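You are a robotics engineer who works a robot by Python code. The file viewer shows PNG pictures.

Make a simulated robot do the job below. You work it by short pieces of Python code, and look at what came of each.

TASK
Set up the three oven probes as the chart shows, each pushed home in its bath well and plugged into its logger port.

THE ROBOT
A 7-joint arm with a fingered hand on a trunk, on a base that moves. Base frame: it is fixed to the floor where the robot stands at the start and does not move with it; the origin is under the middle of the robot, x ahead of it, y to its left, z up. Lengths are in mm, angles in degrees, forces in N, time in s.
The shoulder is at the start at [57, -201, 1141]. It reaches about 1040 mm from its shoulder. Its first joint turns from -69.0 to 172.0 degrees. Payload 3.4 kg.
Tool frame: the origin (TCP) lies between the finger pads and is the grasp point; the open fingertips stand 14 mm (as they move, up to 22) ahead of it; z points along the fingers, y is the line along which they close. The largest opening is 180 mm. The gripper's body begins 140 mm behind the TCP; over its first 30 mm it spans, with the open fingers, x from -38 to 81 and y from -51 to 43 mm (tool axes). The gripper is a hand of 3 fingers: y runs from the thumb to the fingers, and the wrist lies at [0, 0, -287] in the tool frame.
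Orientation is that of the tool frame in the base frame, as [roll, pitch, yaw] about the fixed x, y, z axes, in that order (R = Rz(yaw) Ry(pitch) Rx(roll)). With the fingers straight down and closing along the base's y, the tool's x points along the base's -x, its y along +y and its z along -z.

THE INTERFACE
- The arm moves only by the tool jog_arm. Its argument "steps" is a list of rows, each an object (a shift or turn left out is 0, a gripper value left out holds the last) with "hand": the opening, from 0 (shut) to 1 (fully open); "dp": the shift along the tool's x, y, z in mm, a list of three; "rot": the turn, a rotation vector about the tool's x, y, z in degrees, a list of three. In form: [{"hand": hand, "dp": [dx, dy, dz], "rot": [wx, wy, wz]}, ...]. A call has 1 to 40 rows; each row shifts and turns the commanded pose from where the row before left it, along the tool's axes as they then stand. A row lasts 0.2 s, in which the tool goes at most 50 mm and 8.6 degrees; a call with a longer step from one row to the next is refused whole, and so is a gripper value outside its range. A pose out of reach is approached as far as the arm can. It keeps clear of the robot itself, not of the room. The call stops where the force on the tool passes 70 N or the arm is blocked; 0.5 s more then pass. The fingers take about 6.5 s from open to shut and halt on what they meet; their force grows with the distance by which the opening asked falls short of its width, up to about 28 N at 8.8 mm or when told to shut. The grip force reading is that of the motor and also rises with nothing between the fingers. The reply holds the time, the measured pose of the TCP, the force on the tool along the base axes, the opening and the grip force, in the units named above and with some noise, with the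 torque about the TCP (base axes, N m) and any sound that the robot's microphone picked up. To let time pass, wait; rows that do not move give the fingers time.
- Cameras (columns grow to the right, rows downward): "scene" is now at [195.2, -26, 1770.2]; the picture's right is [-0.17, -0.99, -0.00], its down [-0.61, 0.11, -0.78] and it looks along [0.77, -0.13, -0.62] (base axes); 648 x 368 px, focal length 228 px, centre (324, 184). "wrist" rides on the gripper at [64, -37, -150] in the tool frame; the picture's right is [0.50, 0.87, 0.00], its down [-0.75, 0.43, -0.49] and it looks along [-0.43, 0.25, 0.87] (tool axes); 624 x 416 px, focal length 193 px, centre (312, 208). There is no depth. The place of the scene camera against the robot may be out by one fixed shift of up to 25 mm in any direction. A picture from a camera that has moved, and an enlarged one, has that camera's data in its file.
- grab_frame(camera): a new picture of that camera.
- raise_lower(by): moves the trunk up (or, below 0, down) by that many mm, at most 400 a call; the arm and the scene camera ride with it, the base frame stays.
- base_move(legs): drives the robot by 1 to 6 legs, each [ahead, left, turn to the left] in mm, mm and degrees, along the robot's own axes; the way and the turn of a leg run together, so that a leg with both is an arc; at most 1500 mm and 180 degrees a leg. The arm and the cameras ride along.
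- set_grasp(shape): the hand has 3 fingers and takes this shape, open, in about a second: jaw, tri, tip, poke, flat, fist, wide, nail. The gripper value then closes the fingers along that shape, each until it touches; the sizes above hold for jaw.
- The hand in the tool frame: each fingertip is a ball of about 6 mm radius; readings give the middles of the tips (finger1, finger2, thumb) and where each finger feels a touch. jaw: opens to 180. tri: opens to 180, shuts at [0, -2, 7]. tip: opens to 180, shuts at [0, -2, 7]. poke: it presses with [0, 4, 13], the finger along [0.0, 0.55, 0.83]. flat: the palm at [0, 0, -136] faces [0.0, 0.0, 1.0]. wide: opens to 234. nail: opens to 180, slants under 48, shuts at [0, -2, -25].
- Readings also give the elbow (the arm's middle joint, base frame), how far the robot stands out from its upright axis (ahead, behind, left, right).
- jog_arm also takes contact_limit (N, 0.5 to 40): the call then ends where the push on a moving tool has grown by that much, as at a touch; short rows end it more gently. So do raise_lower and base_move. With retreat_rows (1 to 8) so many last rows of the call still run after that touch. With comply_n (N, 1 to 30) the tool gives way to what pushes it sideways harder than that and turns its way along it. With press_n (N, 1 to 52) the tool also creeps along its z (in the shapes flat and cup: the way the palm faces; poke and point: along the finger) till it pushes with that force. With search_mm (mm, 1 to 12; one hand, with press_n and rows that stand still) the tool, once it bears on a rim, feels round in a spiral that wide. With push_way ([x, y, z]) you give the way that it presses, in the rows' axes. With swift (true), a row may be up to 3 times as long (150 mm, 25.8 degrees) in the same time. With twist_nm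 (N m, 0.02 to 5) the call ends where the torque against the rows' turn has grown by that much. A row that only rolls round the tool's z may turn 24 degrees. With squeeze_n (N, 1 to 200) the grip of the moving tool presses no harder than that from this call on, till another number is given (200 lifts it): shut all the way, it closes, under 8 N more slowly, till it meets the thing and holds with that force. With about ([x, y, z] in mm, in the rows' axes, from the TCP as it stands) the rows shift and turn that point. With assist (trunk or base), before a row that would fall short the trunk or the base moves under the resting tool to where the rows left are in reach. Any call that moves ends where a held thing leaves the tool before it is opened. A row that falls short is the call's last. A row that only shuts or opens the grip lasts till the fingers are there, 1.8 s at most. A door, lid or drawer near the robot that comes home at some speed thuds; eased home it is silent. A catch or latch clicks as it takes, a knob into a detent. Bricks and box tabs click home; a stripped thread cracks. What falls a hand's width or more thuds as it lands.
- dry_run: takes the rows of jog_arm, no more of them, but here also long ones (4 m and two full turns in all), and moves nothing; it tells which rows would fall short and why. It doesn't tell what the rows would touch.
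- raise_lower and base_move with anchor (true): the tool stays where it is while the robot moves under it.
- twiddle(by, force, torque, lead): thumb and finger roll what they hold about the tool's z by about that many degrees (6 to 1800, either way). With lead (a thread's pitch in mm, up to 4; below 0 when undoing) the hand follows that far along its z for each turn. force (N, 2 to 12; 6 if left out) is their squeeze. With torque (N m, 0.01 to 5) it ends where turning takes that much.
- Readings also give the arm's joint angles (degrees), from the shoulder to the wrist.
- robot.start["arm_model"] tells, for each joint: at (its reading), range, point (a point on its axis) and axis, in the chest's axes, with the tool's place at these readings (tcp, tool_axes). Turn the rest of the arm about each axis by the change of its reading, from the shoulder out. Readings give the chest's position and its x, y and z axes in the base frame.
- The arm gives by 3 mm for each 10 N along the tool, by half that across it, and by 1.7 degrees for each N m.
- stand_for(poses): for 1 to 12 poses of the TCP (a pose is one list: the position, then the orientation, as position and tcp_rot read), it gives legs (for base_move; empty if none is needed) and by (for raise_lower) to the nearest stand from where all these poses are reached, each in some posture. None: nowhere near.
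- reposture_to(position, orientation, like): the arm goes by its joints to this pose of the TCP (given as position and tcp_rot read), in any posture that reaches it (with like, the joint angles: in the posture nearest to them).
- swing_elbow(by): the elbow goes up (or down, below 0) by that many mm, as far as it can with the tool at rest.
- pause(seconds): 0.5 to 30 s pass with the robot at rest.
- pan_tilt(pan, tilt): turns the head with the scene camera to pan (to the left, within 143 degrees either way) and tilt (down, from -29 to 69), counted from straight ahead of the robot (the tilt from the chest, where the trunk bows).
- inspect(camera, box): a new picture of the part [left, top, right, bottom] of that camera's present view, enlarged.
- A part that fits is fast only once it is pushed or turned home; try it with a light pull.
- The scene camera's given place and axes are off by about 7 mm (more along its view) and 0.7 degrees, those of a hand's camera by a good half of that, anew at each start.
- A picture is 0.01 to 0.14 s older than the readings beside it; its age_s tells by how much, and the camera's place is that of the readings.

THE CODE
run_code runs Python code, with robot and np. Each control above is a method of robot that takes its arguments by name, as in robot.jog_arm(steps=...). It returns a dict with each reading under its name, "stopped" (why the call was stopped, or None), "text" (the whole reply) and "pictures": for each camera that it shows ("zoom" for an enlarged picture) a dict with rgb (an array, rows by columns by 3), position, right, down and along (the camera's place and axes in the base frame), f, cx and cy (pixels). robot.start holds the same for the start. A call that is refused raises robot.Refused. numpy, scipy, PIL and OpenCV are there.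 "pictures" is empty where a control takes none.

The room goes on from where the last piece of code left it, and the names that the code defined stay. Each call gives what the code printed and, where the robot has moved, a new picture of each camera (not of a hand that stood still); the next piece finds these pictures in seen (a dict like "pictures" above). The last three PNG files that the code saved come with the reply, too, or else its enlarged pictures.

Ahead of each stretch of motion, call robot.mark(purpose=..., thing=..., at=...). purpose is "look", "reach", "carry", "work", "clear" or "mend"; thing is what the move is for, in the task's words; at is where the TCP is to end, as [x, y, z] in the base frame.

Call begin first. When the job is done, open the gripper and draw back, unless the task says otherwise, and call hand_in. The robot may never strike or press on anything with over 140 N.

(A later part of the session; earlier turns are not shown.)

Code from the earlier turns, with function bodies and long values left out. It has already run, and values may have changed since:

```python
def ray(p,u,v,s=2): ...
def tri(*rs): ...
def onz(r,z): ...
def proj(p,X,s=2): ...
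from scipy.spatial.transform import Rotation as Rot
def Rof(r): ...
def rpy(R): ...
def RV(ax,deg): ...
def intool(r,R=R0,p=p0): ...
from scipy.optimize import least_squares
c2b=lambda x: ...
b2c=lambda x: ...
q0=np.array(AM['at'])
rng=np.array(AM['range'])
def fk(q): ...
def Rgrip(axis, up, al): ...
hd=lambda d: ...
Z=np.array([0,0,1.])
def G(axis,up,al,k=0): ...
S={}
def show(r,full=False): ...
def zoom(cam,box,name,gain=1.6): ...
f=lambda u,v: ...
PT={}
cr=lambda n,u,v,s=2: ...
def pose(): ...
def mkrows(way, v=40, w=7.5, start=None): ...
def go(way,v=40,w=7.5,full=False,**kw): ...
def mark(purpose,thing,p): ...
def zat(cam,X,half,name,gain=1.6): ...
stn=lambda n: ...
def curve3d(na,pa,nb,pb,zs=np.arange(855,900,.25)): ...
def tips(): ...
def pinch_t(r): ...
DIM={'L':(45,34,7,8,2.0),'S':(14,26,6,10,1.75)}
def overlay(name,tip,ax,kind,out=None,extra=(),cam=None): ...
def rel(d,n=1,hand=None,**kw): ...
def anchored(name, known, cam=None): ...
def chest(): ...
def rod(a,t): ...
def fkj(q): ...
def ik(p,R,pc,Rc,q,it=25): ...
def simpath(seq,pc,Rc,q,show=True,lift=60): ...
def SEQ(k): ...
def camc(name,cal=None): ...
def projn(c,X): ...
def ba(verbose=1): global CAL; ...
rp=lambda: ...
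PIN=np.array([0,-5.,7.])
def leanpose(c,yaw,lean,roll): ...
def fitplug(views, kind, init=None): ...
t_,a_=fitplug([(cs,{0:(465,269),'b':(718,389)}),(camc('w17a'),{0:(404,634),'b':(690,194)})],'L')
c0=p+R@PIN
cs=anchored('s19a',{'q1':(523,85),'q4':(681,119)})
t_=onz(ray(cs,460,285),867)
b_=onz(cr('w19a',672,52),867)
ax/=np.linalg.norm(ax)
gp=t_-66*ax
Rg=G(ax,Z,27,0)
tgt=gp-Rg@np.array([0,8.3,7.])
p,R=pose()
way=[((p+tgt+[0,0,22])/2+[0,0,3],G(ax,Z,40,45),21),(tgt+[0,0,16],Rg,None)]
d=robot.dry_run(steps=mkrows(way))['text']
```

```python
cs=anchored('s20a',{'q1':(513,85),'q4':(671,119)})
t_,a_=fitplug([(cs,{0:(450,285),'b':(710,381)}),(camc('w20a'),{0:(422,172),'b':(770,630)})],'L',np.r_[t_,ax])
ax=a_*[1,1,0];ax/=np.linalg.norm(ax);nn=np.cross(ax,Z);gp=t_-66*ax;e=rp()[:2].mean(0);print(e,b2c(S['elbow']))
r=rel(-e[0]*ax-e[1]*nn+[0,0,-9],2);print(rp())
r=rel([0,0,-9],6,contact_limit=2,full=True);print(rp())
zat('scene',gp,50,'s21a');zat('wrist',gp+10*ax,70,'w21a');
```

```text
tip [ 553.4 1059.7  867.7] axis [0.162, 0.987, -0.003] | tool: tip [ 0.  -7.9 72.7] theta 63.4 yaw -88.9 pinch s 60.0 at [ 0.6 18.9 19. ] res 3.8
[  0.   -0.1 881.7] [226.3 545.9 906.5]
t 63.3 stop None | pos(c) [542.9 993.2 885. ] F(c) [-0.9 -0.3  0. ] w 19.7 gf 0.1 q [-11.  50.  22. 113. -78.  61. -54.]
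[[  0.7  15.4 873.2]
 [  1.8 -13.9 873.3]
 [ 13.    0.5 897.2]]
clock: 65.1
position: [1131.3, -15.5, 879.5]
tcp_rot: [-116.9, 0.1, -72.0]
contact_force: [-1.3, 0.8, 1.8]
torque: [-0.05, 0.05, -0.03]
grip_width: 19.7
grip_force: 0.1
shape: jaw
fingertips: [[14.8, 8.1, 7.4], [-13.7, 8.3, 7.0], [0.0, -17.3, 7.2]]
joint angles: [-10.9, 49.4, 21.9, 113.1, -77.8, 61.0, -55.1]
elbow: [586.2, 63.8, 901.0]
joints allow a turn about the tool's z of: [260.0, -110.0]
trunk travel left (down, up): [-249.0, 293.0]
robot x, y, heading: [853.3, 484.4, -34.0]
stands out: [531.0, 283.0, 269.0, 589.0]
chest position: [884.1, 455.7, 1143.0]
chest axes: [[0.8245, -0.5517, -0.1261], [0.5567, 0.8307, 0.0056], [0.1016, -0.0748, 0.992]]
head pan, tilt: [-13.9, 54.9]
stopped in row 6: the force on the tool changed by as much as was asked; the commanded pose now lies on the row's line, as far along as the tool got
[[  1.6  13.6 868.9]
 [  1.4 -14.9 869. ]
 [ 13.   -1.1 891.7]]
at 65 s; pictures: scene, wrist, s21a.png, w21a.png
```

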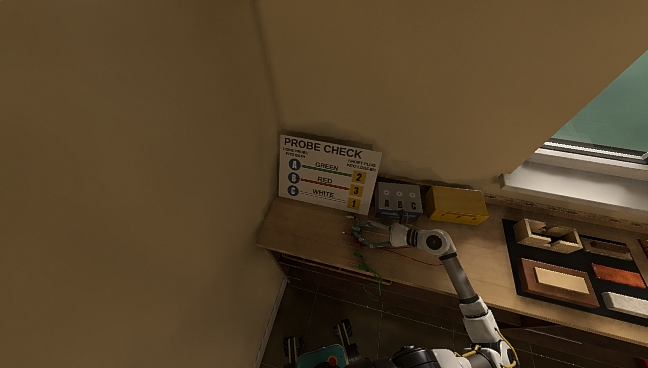

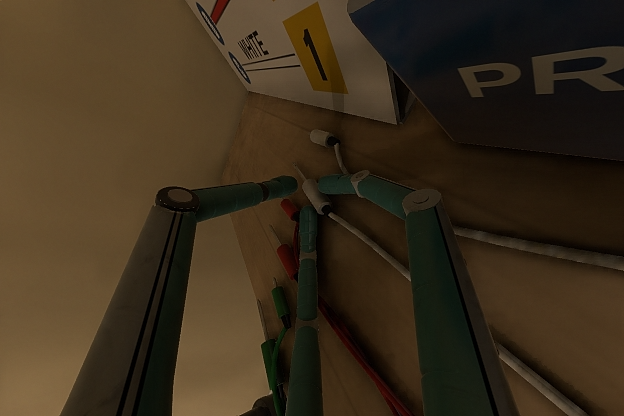

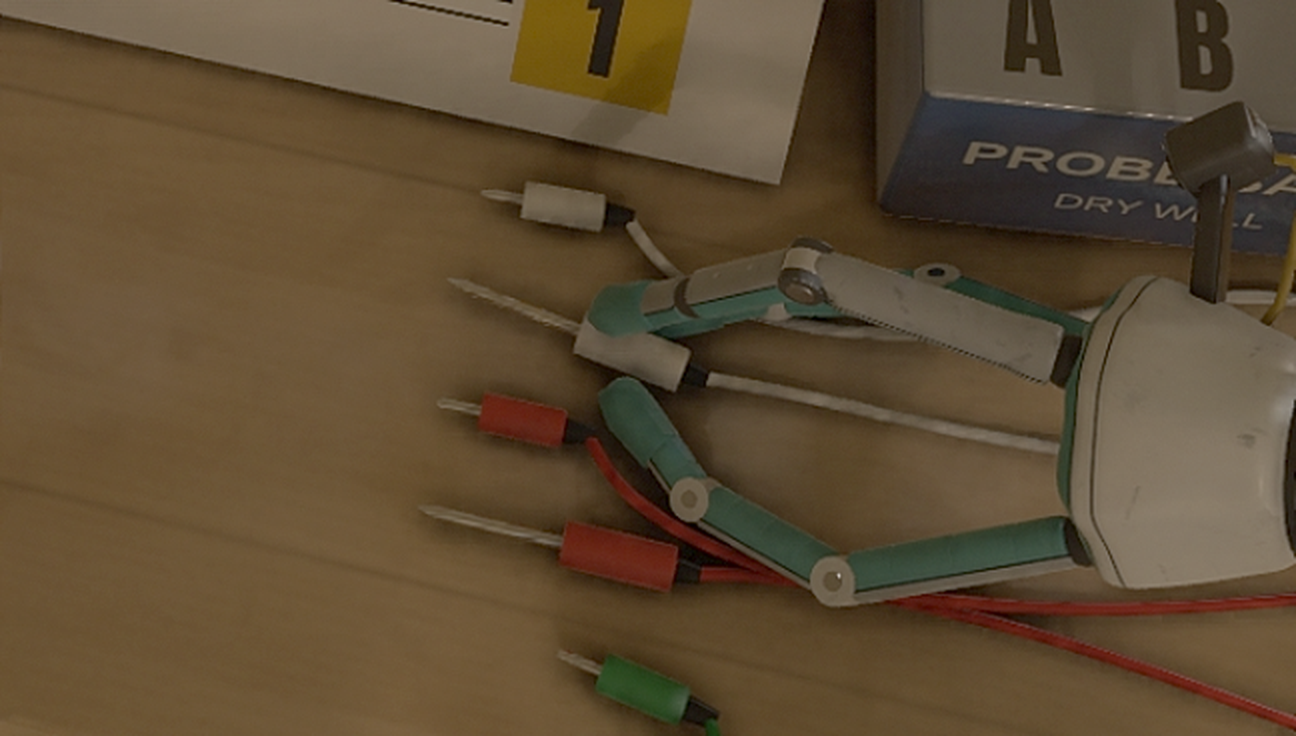

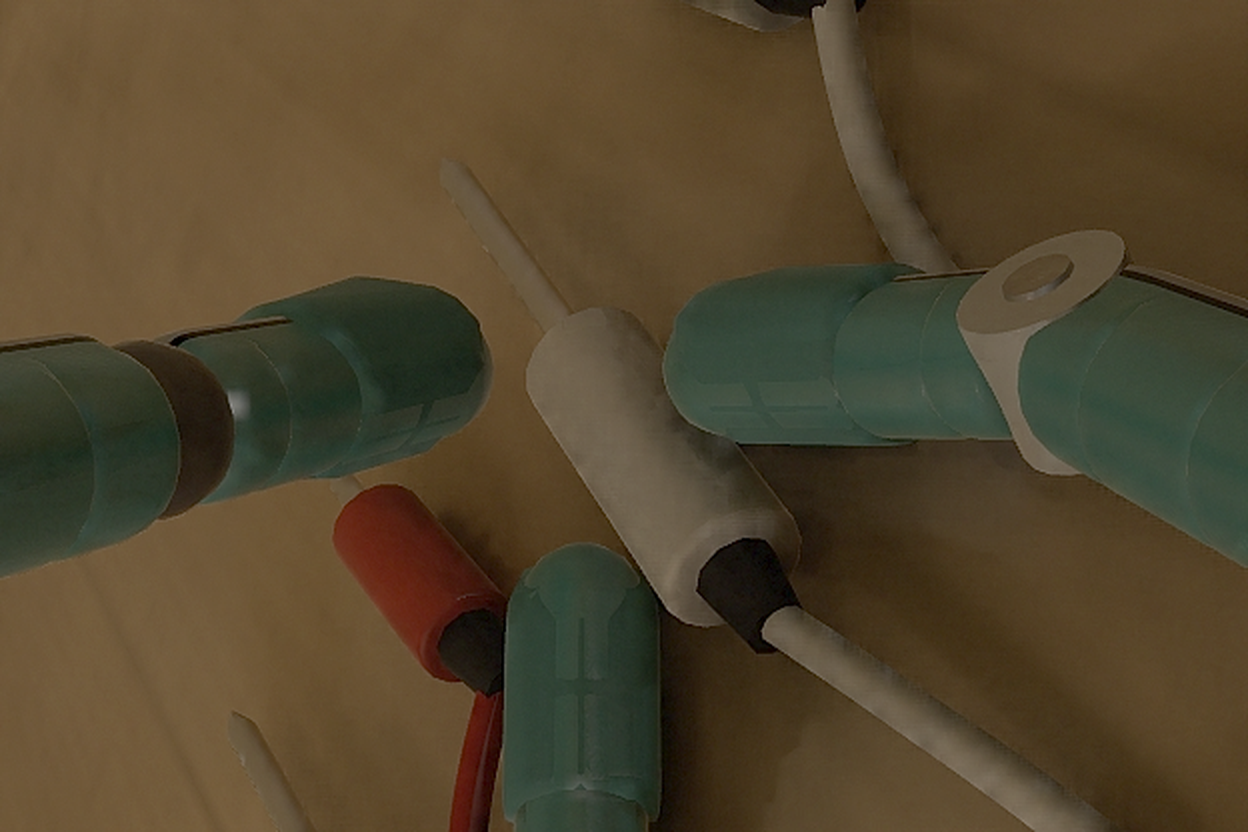

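```python
p,R=pose();m=tips()[:2].mean(0)
R1=G(ax,Z,32,0);p1=m-R1@(R.T@(m-p))+[0,0,-6]+0.5*nn-1.5*ax
r=go([(p1,R1,None,2)],full=True);print(rp(),b2c(S['torque'])*1000,pose()[0]+pose()[1]@[0,0,7])
zat('wrist',gp+10*ax,70,'w22a');
```

```text
clock: 66.2
position: [1131.3, -15.5, 876.3]
tcp_rot: [-121.8, 0.0, -71.4]
contact_force: [1.2, 0.9, 6.7]
torque: [-0.04, -0.04, 0.01]
grip_width: 20.4
grip_force: 0.2
shape: jaw
fingertips: [[13.0, 4.6, 5.8], [-13.9, 5.0, 6.8], [0.0, -17.3, 7.2]]
touch: [[20.9, 13.1, 6.7], [-20.4, 13.3, 7.0], -]
joint angles: [-9.6, 53.8, 20.3, 113.5, -79.9, 61.8, -51.0]
elbow: [585.3, 37.4, 921.8]
joints allow a turn about the tool's z of: [240.0, -120.0]
trunk travel left (down, up): [-249.0, 293.0]
robot x, y, heading: [853.4, 484.4, -34.0]
stands out: [532.0, 283.0, 269.0, 598.0]
chest position: [884.3, 456.4, 1143.9]
chest axes: [[0.8244, -0.5518, -0.1258], [0.5567, 0.8307, 0.0049], [0.1018, -0.074, 0.992]]
head pan, tilt: [-13.9, 54.9]
[[  1.3  11.7 869.3]
 [  1.9 -15.2 868.5]
 [ 14.   -1.3 887.2]] [ 16.7 -54.   10. ] [542.3 999.4 872.6]
at 66 s; pictures: scene, wrist, w22a.png
```

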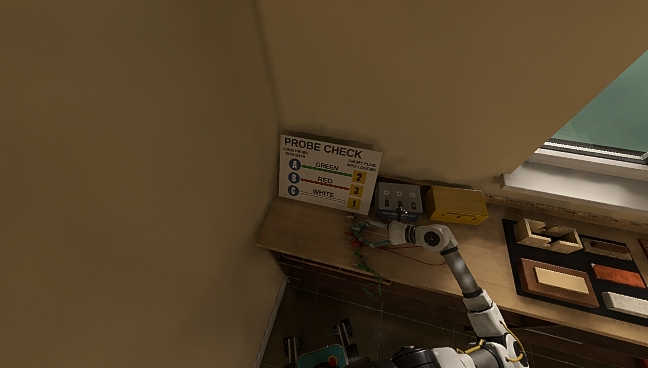

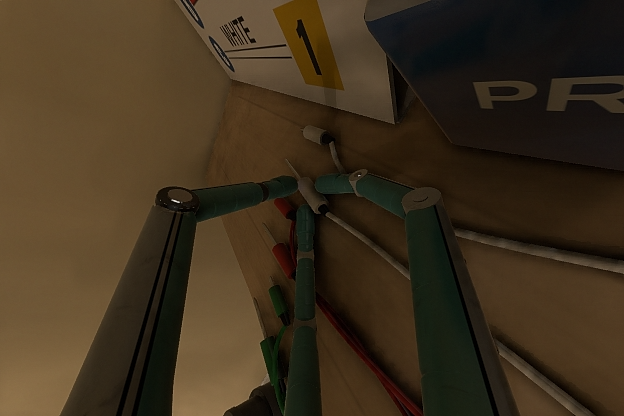

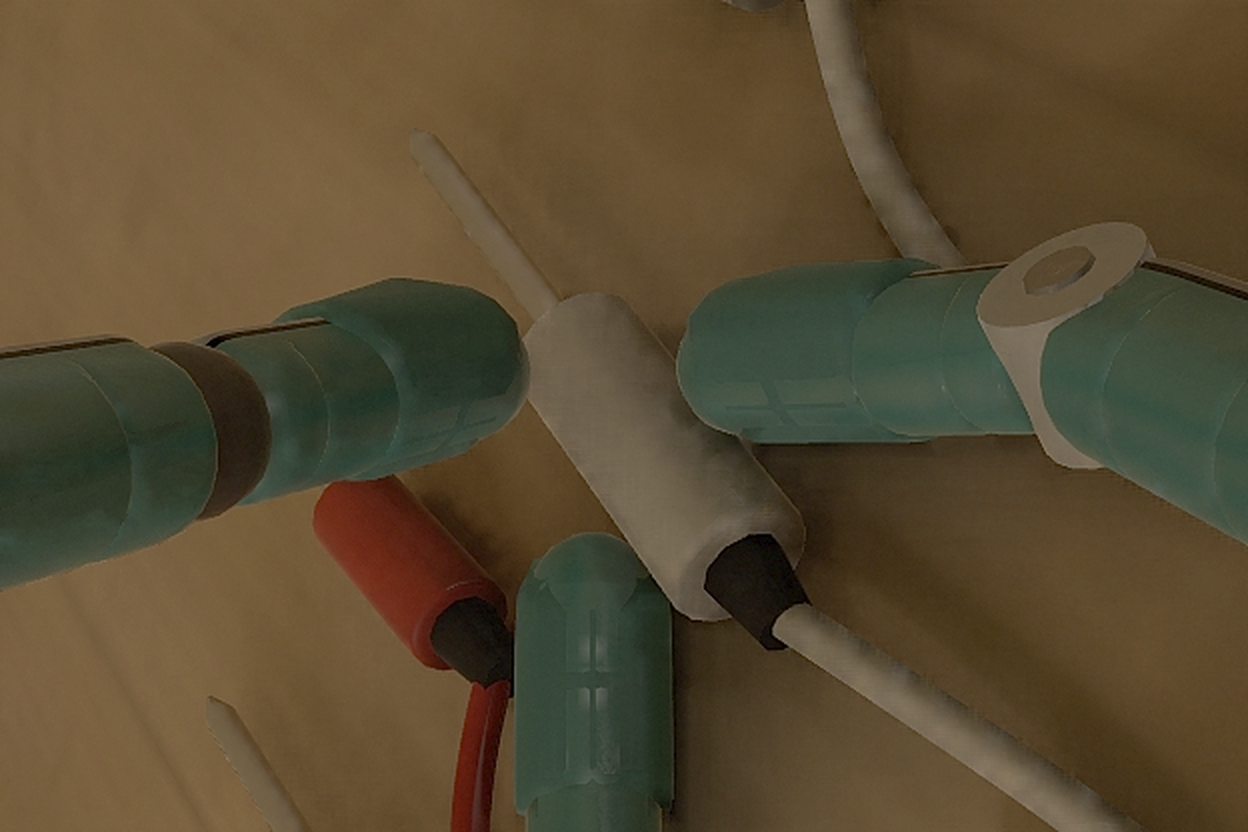

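```python
def ctr(): p,R=pose();return p+R@[0,0,7]
p,R=pose()
r=go([(p+[0,0,-3]+1*nn,R,None),(p+[0,0,-5]+1*nn,R,0),(p+[0,0,-5]+1*nn,R,0)],squeeze_n=2,full=True);print(rp(),ctr())
zat('scene',gp,50,'s23a');zat('wrist',gp+10*ax,70,'w23a');
```

```text
clock: 67.3
position: [1130.0, -18.6, 872.9]
tcp_rot: [-121.9, 0.0, -71.4]
contact_force: [-3.7, -0.2, 9.9]
torque: [-0.06, -0.02, 0.0]
grip_width: 10.2
grip_force: 1.7
shape: jaw
fingertips: [[11.2, 2.0, 6.9], [-12.5, 1.7, 7.1], [-0.2, -11.6, 7.3]]
touch: [[11.4, 5.7, 6.9], [-13.3, 6.2, 7.4], [0.2, -7.4, 9.7]]
joint angles: [-9.5, 53.7, 20.0, 113.1, -79.9, 61.7, -51.5]
elbow: [585.9, 38.7, 920.2]
joints allow a turn about the tool's z of: [240.0, -120.0]
trunk travel left (down, up): [-249.0, 293.0]
robot x, y, heading: [853.2, 484.4, -34.0]
stands out: [531.0, 283.0, 269.0, 598.0]
chest position: [883.1, 456.1, 1144.0]
chest axes: [[0.8245, -0.5519, -0.125], [0.5568, 0.8306, 0.0054], [0.1008, -0.0741, 0.9921]]
head pan, tilt: [-13.9, 54.9]
[[  1.4  12.5 867.6]
 [  1.6 -11.2 867.7]
 [  8.9   1.1 878.9]] [544.4 996.8 869.2]
at 67 s; pictures: scene, wrist, s23a.png, w23a.png
```

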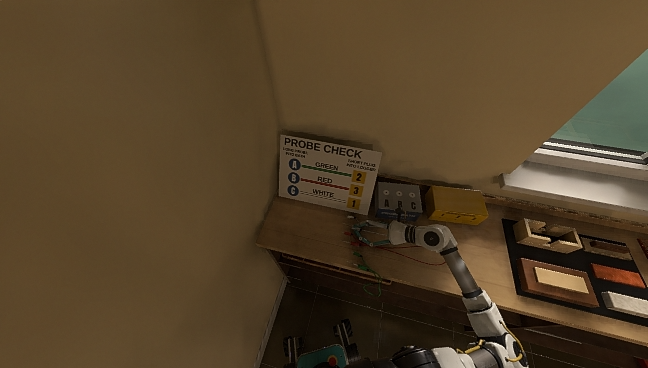

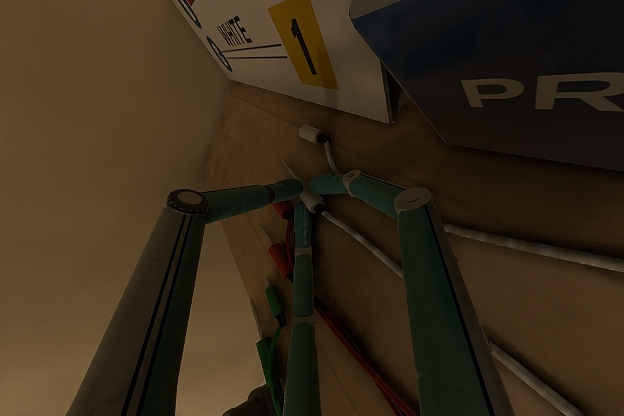

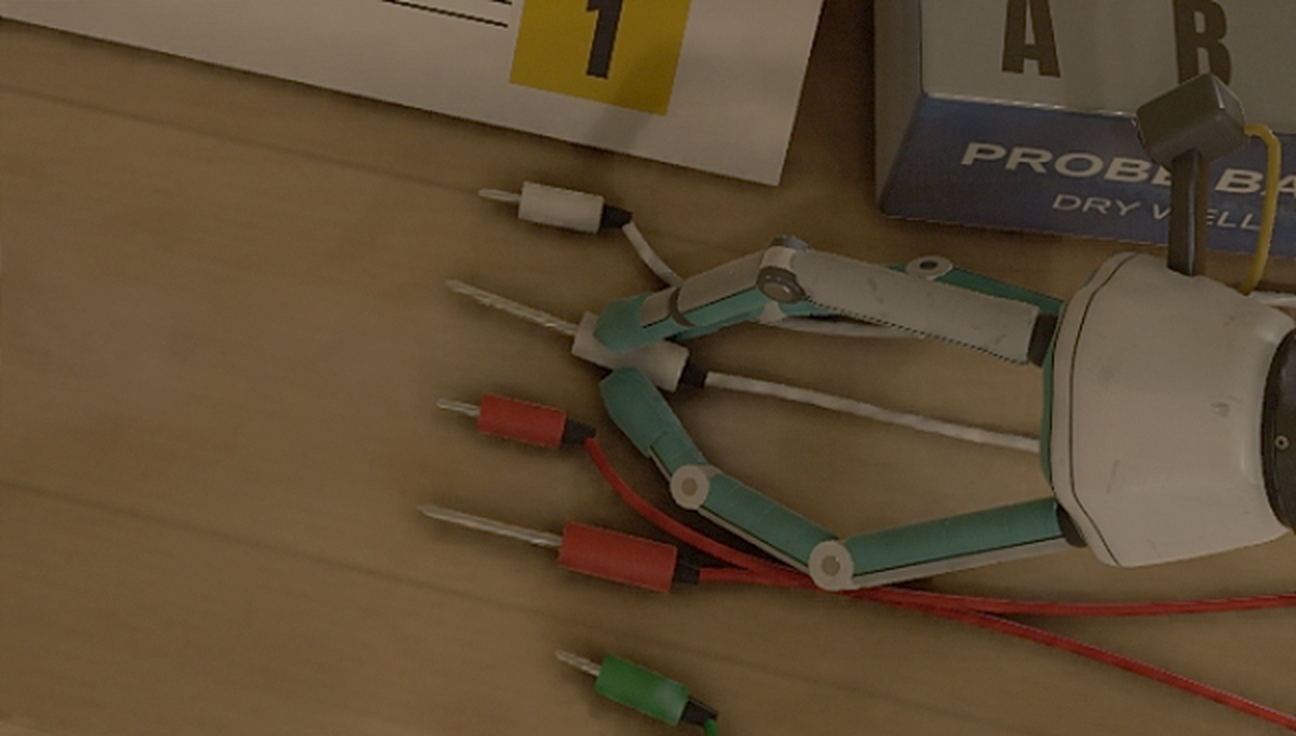

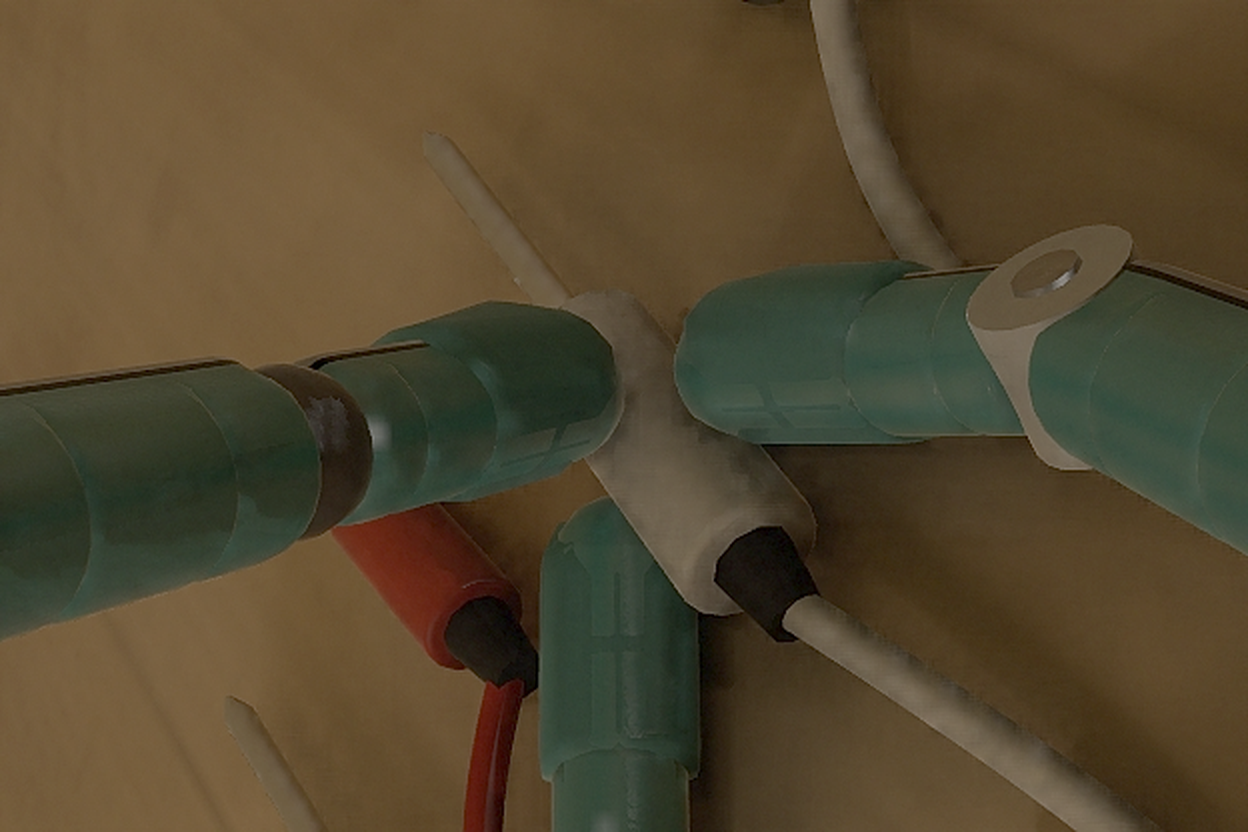

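```python
mark('carry','white probe',PT['C']+[0,0,25])
p,R=pose();c=ctr()
def about(c,R): return np.array(c)-R@[0,0,7]
R1=G(ax,Z,28,0);R2=G(ax,Z,20,0)
r=go([(about(c+[0,0,12],R1),R1,None),(about(c+[0,0,24],R2),R2,None,2)],full=True);print(rp(),ctr())
zat('scene',gp,50,'s24a');zat('wrist',ctr()+10*ax,70,'w24a');
```

```text
clock: 68.6
position: [1132.1, -19.2, 891.7]
tcp_rot: [-110.2, -0.2, -71.3]
contact_force: [-0.8, -0.4, -0.7]
torque: [-0.03, 0.04, -0.01]
grip_width: 9.7
grip_force: 2.0
shape: jaw
fingertips: [[10.5, 5.3, 8.3], [-11.9, 4.9, 8.3], [0.5, -8.5, 6.0]]
touch: [[7.5, 4.7, 7.7], [-7.0, 5.1, 7.8], [0.1, -3.3, 9.1]]
joint angles: [-10.6, 44.7, 22.9, 111.1, -73.0, 61.7, -62.2]
elbow: [591.4, 81.5, 877.8]
joints allow a turn about the tool's z of: [280.0, -110.0]
the forearm leant on something, up to 19 N
trunk travel left (down, up): [-249.0, 293.0]
robot x, y, heading: [853.4, 484.3, -34.0]
stands out: [532.0, 283.0, 269.0, 578.0]
chest position: [885.4, 455.4, 1143.9]
chest axes: [[0.8245, -0.5519, -0.1253], [0.5568, 0.8307, 0.0047], [0.1015, -0.0736, 0.9921]]
head pan, tilt: [-13.9, 54.9]
[[  4.3  13.  883.9]
 [  4.4  -9.4 884.2]
 [  6.9   3.  897.6]] [546.  999.  889.3]
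at 69 s; pictures: scene, wrist, s24a.png, w24a.png
```

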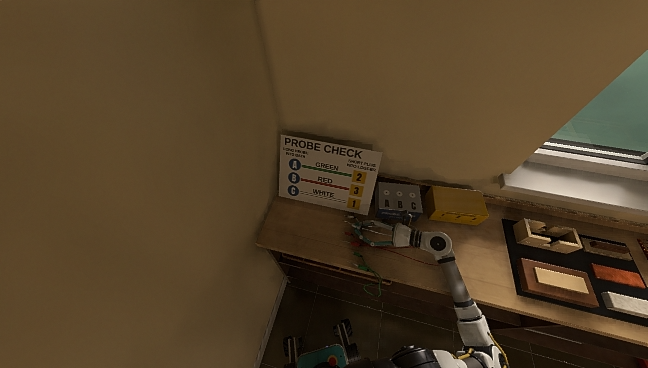

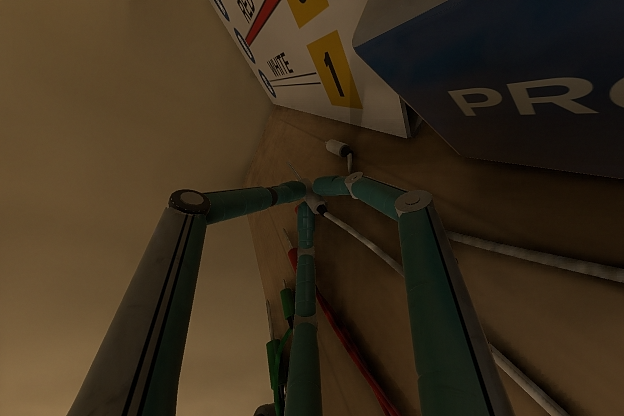

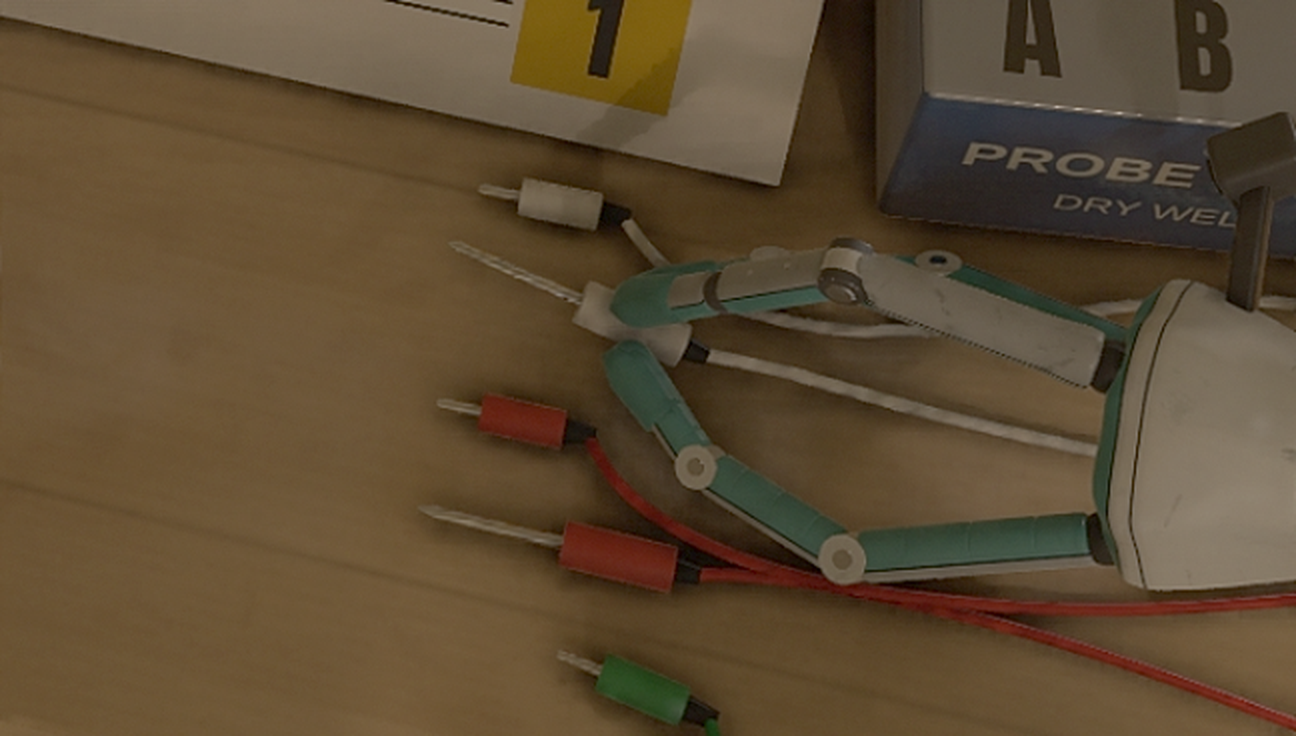

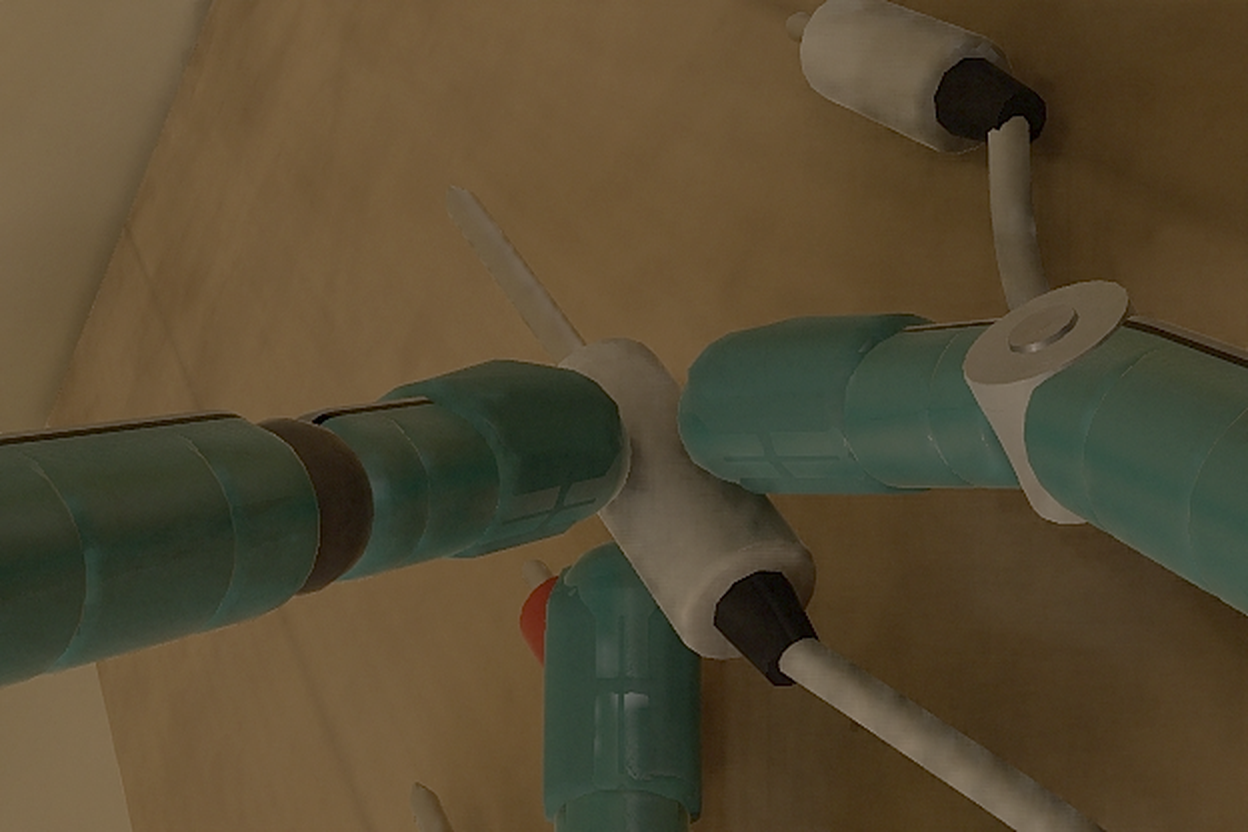

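```python
def fitplug(views,kind,init=None,at=None):
    L=sum(np.array(DIM[kind])[[0,1,3]])
    def un(x): return x[:3],x[3:]/np.linalg.norm(x[3:])
    def f(x):
        t,a=un(x);res=[np.linalg.norm(x[3:])-1]
        for c,o in views:
            for s_,uv in o.items():
                X=t-a*(L if s_=='b' else s_);w=(X-c['position'])@c['along'];res+=list((proj(c,X)-uv)/2/c['f']*w/(.3 if w<500 else .6))
        return res
    p,R=at or pose();s=least_squares(f,init if init is not None else np.r_[p+R[:,2]*40,R[:,2]]);t,a=un(s.x)
    tt,at=R.T@(t-p),R.T@a;sp=(tt[2]-7)/at[2]
    print('tip',t,'axis',np.round(a,3).tolist(),'| tool: tip',tt,'alpha',np.degrees(np.arctan2(-at[1],at[2])).round(1),'side',np.degrees(np.arcsin(at[0])).round(1),'s',sp.round(1),'at',tt-sp*at,'res',np.abs(s.fun).max().round(1))
    H['t'],H['a']=tt,at
    return t,a
H={}
at24=pose()
mark('mend','white probe',pose()[0])
r=show(robot.swing_elbow(by=260),True)
zat('scene',gp,50,'s25a');zat('wrist',ctr()+10*ax,70,'w25a');
cs=anchored('s24a',{'q1':(509,82),'q4':(667,116)})
fitplug([(cs,{0:(448,243),'b':(708,355)}),(camc('w24a'),{0:(451,187),'b':(796,661)})],'L',at=at24);
```

```text
clock: 71.0
position: [1131.1, -18.0, 890.3]
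tcp_rot: [-109.9, -0.2, -71.6]
contact_force: [-0.6, -0.1, -1.1]
torque: [0.0, 0.01, 0.01]
grip_width: 9.7
grip_force: 2.1
shape: jaw
fingertips: [[10.5, 5.3, 8.3], [-11.9, 4.9, 8.3], [-0.2, -8.4, 6.3]]
touch: [[6.6, 4.7, 6.6], [-6.3, 4.7, 8.3], [0.3, -3.3, 9.3]]
joint angles: [-67.0, 79.4, 41.0, 120.4, -11.2, 24.6, -110.9]
elbow: [543.3, -10.5, 1104.7]
out of reach, approached as far as the arm can: row 1
the forearm leant on something, up to 22 N
trunk travel left (down, up): [-249.0, 293.0]
robot x, y, heading: [853.3, 484.4, -34.0]
stands out: [532.0, 283.0, 269.0, 664.0]
chest position: [883.6, 455.0, 1142.0]
chest axes: [[0.8244, -0.5516, -0.1271], [0.5567, 0.8307, 0.006], [0.1023, -0.0757, 0.9919]]
head pan, tilt: [-13.9, 54.9]
tip [ 553.8 1060.7  895.5] axis [0.145, 0.977, 0.154] | tool: tip [ -2.1 -27.3  63.3] alpha 29.1 side -0.6 s 64.4 at [-1.4  4.   7. ] res 2.7
at 71 s; pictures: scene, wrist, s25a.png, w25a.png
```

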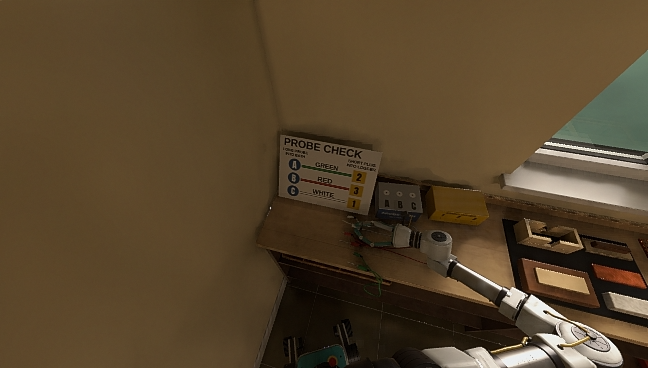

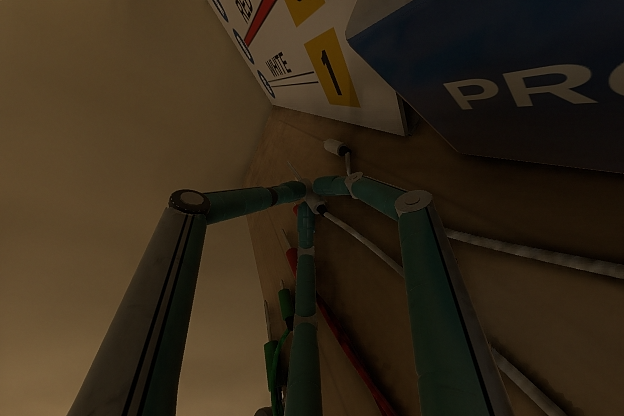

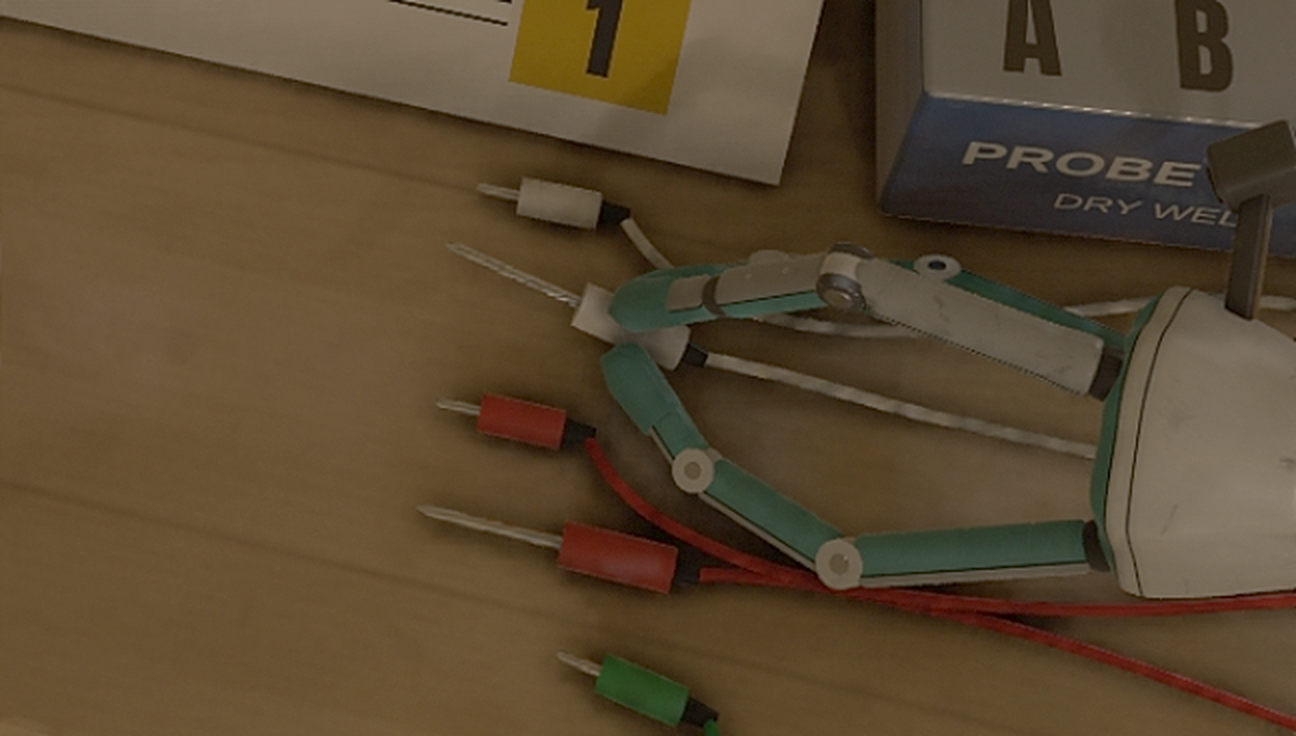

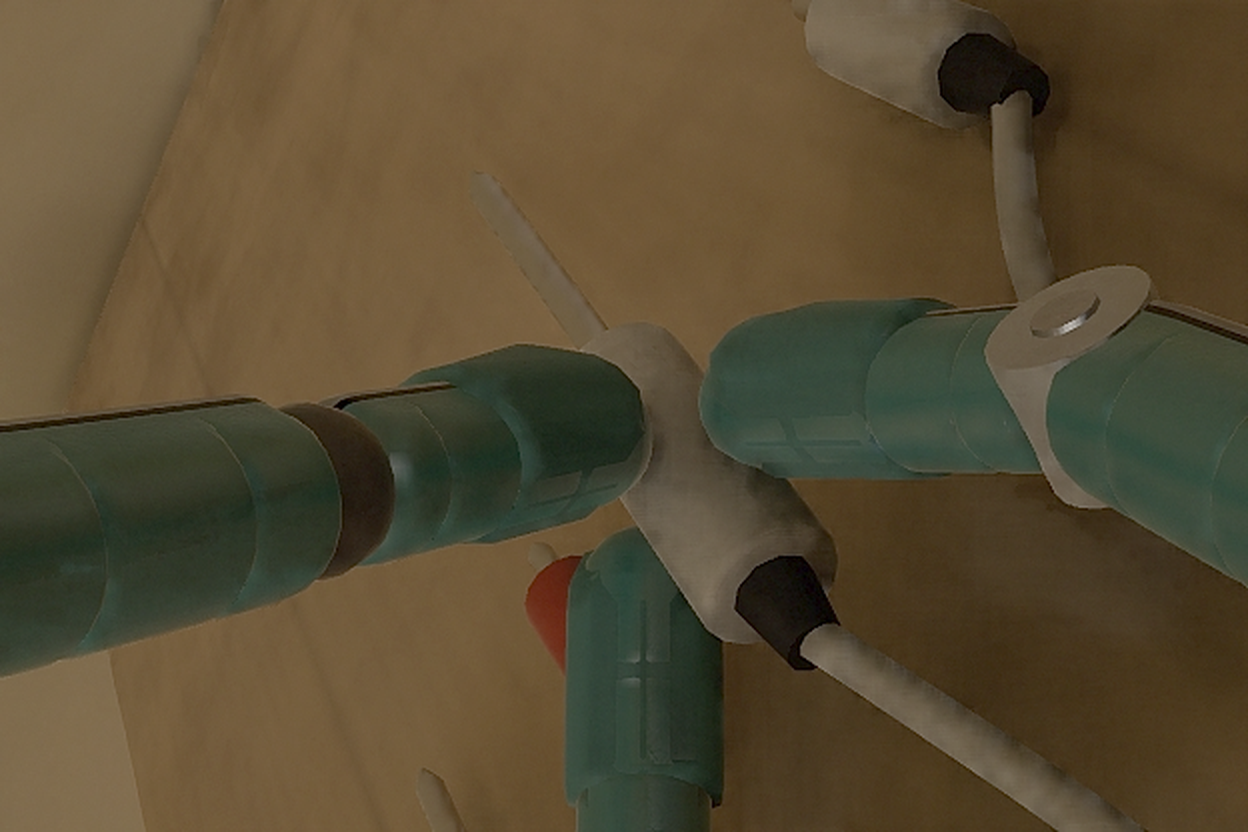

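```python
cs=anchored('s25a',{'q1':(509,81),'q4':(667,115)})
fitplug([(cs,{0:(446,244),'b':(707,358)}),(camc('w25a'),{0:(476,173),'b':(818,645)})],'L');
def emul(rows,q=None,bias=0.0,qb=None,ch=None):
    # least-motion joint path along the rows; returns joints, lowest forearm height over the counter, elbow
    pc,Rc=ch or chest();q=np.array(S['joint angles'] if q is None else q,float);p,R,_,_=fkj(q);low=1e9;em=0
    for row in rows:
        for _ in range(2):
            p=p+R@np.array(row.get('dp',[0,0,0]))/2;R=R@Rot.from_rotvec(np.radians(row.get('rot',[0,0,0]))/2).as_matrix()
            for it in range(4):
                a,B,Jp,Ja=fkj(q);e=np.r_[p-a,300*Rot.from_matrix(R@B.T).as_rotvec()];J=np.r_[np.cross(Ja,a-Jp).T,300*Ja.T]*np.pi/180;free=np.ones(7)
                for _2 in range(3):
                    Jf=J*free;Ji=Jf.T@np.linalg.inv(Jf@Jf.T+.02*np.eye(6));dq=Ji@e
                    if bias and it==0: dq+=(np.eye(7)-Ji@Jf)@(bias*(qb-q)*free)
                    bad=((q<=rng[:,0])&(dq<0))|((q>=rng[:,1])&(dq>0))
                    if not bad.any(): break
                    free[bad]=0
                q=np.clip(q+dq,rng[:,0],rng[:,1])
        a,B,Jp,Ja=fkj(q);em=max(em,np.linalg.norm(p-a));W=Jp@Rc.T+pc
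        for t in np.linspace(0,1,12):
            x=W[3]+(W[5]-W[3])*t;low=min(low,np.hypot(max(0,385-x[0]),max(0,x[2]-860)))
    return q.round(0),round(low),W[3].round(0),round(em,1)
def between(qa,qb_):
    pa,Ra,_,_=fkj(np.array(qa));pb,Rb,_,_=fkj(np.array(qb_));return mkrows([(pb,Rb,None)],start=(pa,Ra))
for qa,qb_ in [([-9.6,90.4,10.8,116.3,-71.3,51.9,67.4],[-10.3,50.5,22.6,113.9,-77.3,61.4,-53.3]),([-32.5,135.6,22.6,107.5,-60.8,56.8,52.4],[-23.1,108.8,14.2,113.3,-60.8,45.0,61.4]),(q0,[-57.0,129.3,35.2,108.3,4.5,36.2,127.2])]:
    print(qb_,emul(between(qa,qb_),qa))
def holdpose(tip,axis,up):
    # tool pose that puts the held plug's tip at tip, pointing along axis, with the hand on the side up
    a=H['a'];u=np.array([0,-1.,0]);u-=a*(u@a);u/=np.linalg.norm(u);A=np.c_[a,u,np.cross(a,u)]
    a2=np.array(axis,float);a2/=np.linalg.norm(a2);u2=np.array(up,float);u2=u2-a2*(u2@a2);u2/=np.linalg.norm(u2);R=np.c_[a2,u2,np.cross(a2,u2)]@A.T
    return np.array(tip,float)-R@H['t'],R
def towell(well,az,hov=12):
    p,R=pose();pe,Re=holdpose(PT[well]+[0,0,hov],-Z,hd(az));h0=np.degrees(np.arctan2(R[1,2],R[0,2]));a0=np.degrees(np.arcsin(-R[2,2]));a1=np.degrees(np.arcsin(-Re[2,2]));way=[]
    for t in np.linspace(0,1,13)[1:-1]:
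        s_=t*t*(3-2*t);x=p+(pe-p)*s_;x[2]=p[2]+(pe[2]-p[2])*(1-(1-t)**2.5)+18*np.sin(np.pi*t)
        way.append((x,G(hd(h0+(az+180-h0)*t),Z,a0+(a1-a0)*(1-(1-t)**2),180*t),None))
    return way+[(pe,Re,None)]
for az in(-85,-100,-120):
    way=towell('C',az);rows=mkrows(way,w=8.5);print(az,len(rows),emul(rows),robot.dry_run(steps=rows)['text'][:60])
for x,R,_ in way: print(x,'tip',x+R@H['t'],'cam',x+R@[64,-37,-150])
```

```text
tip [ 554.9 1060.9  892.2] axis [0.154, 0.976, 0.156] | tool: tip [  0.1 -25.5  64.9] alpha 28.9 side -0.4 s 66.1 at [0.5 6.4 7. ] res 2.7
[-10.3, 50.5, 22.6, 113.9, -77.3, 61.4, -53.3] (array([-11.,  51.,  22., 114., -77.,  60., -54.]), 109, array([226., 538., 911.]), np.float64(0.0))
[-23.1, 108.8, 14.2, 113.3, -60.8, 45.0, 61.4] (array([-23., 109.,  15., 113., -61.,  45.,  62.]), 270, array([ 372.,  555., 1235.]), np.float64(0.0))
[-57.0, 129.3, 35.2, 108.3, 4.5, 36.2, 127.2] (array([-55., 131.,  32., 109.,   8.,  36., 124.]), 213, array([ 468.,  700., 1240.]), np.float64(0.0))
-85 24 (array([-58., 103.,  75.,  62., -61.,  96., 102.]), 162, array([ 388.,  556., 1181.]), np.float64(0.0)) every row is in reach
fingertips at the last pose, as now be
-100 24 (array([-59.,  97.,  81.,  72., -66.,  90., 120.]), 162, array([ 362.,  532., 1165.]), np.float64(0.0)) every row is in reach
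fingertips at the last pose, as now be
-120 26 (array([-62.,  91.,  87.,  84., -75.,  84., 145.]), 151, array([ 335.,  511., 1153.]), np.float64(0.0)) every row is in reach
fingertips at the last pose, as now be
[546.6 988.3 921.7] tip [ 566.5 1054.7  914.8] cam [ 592.2  851.1 1005.8]
[555.2 977.5 949.4] tip [ 582.6 1039.6  933.2] cam [ 599.1  837.7 1030.1]
[568.3 961.3 973.3] tip [ 601.5 1017.   947.5] cam [ 604.6  817.4 1050.4]
[584.7 940.9 993.2] tip [621.7 988.7 958.4] cam [ 608.2  793.3 1068. ]
[ 603.2  917.9 1009.1] tip [641.8 956.8 966. ] cam [ 609.5  768.2 1083.4]
[ 622.9  893.4 1021.1] tip [660.7 923.3 970.7] cam [ 609.   745.  1096.9]
[ 642.6  868.9 1029.3] tip [677.5 890.4 972.9] cam [ 607.1  726.1 1108.6]
[ 661.2  845.8 1034.1] tip [691.3 860.2 972.9] cam [ 604.4  713.1 1118.5]
[ 677.5  825.5 1035.7] tip [701.6 834.7 970.9] cam [ 601.7  707.2 1126.4]
[ 690.6  809.3 1034.7] tip [707.9 815.5 967.5] cam [ 599.2  709.1 1132.6]
[ 699.2  798.5 1031.7] tip [709.8 804.3 963. ] cam [ 597.   718.7 1137.2]
[ 702.4  794.6 1027.3] tip [706.4 802.7 958.1] cam [ 595.5  735.  1141.2]
at 71 s; pictures: scene, wrist
```

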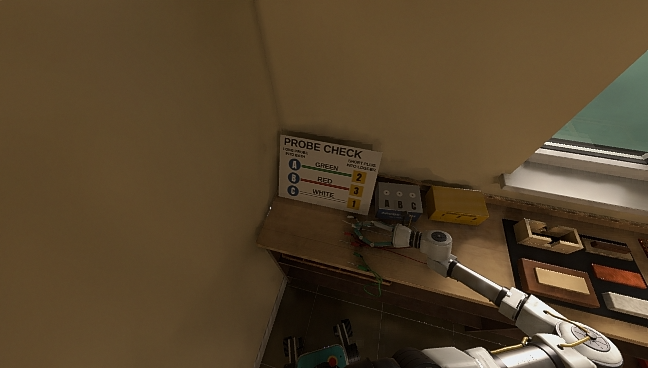

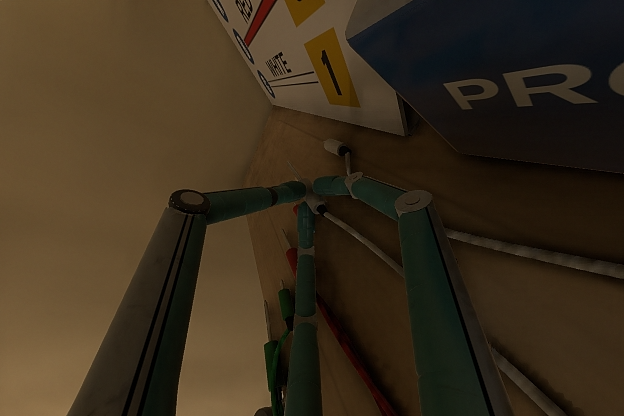

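```python
mark('carry','white probe',PT['C']+[0,0,25])
way=towell('C',-95,14)
r=go(way,w=8.5,full=True)
zat('scene',PT['C']+[0,0,35],50,'s26a');zat('wrist',PT['C']+[0,0,35],70,'w26a');
```

```text
clock: 77.2
position: [1034.4, -254.0, 1030.9]
tcp_rot: [151.4, -0.6, 112.9]
contact_force: [0.4, -0.4, -0.3]
torque: [-0.01, 0.01, 0.02]
grip_width: 9.7
grip_force: 1.8
shape: jaw
fingertips: [[10.4, 3.6, 7.7], [-11.4, 5.2, 6.6], [-0.2, -8.4, 6.3]]
touch: [[8.0, 5.7, 7.5], [-6.9, 5.3, 7.4], [0.0, -4.3, 8.8]]
joint angles: [-40.3, 100.7, 56.2, 68.8, -59.6, 89.7, 113.2]
elbow: [654.3, -71.4, 1193.7]
joints allow a turn about the tool's z of: [60.0, -280.0]
trunk travel left (down, up): [-249.0, 293.0]
robot x, y, heading: [853.3, 484.4, -34.0]
stands out: [606.0, 283.0, 269.0, 745.0]
chest position: [884.0, 454.1, 1143.0]
chest axes: [[0.8244, -0.5515, -0.1274], [0.5567, 0.8307, 0.0068], [0.1021, -0.0765, 0.9918]]
head pan, tilt: [-13.9, 54.9]
at 77 s; pictures: scene, wrist, s26a.png, w26a.png
```

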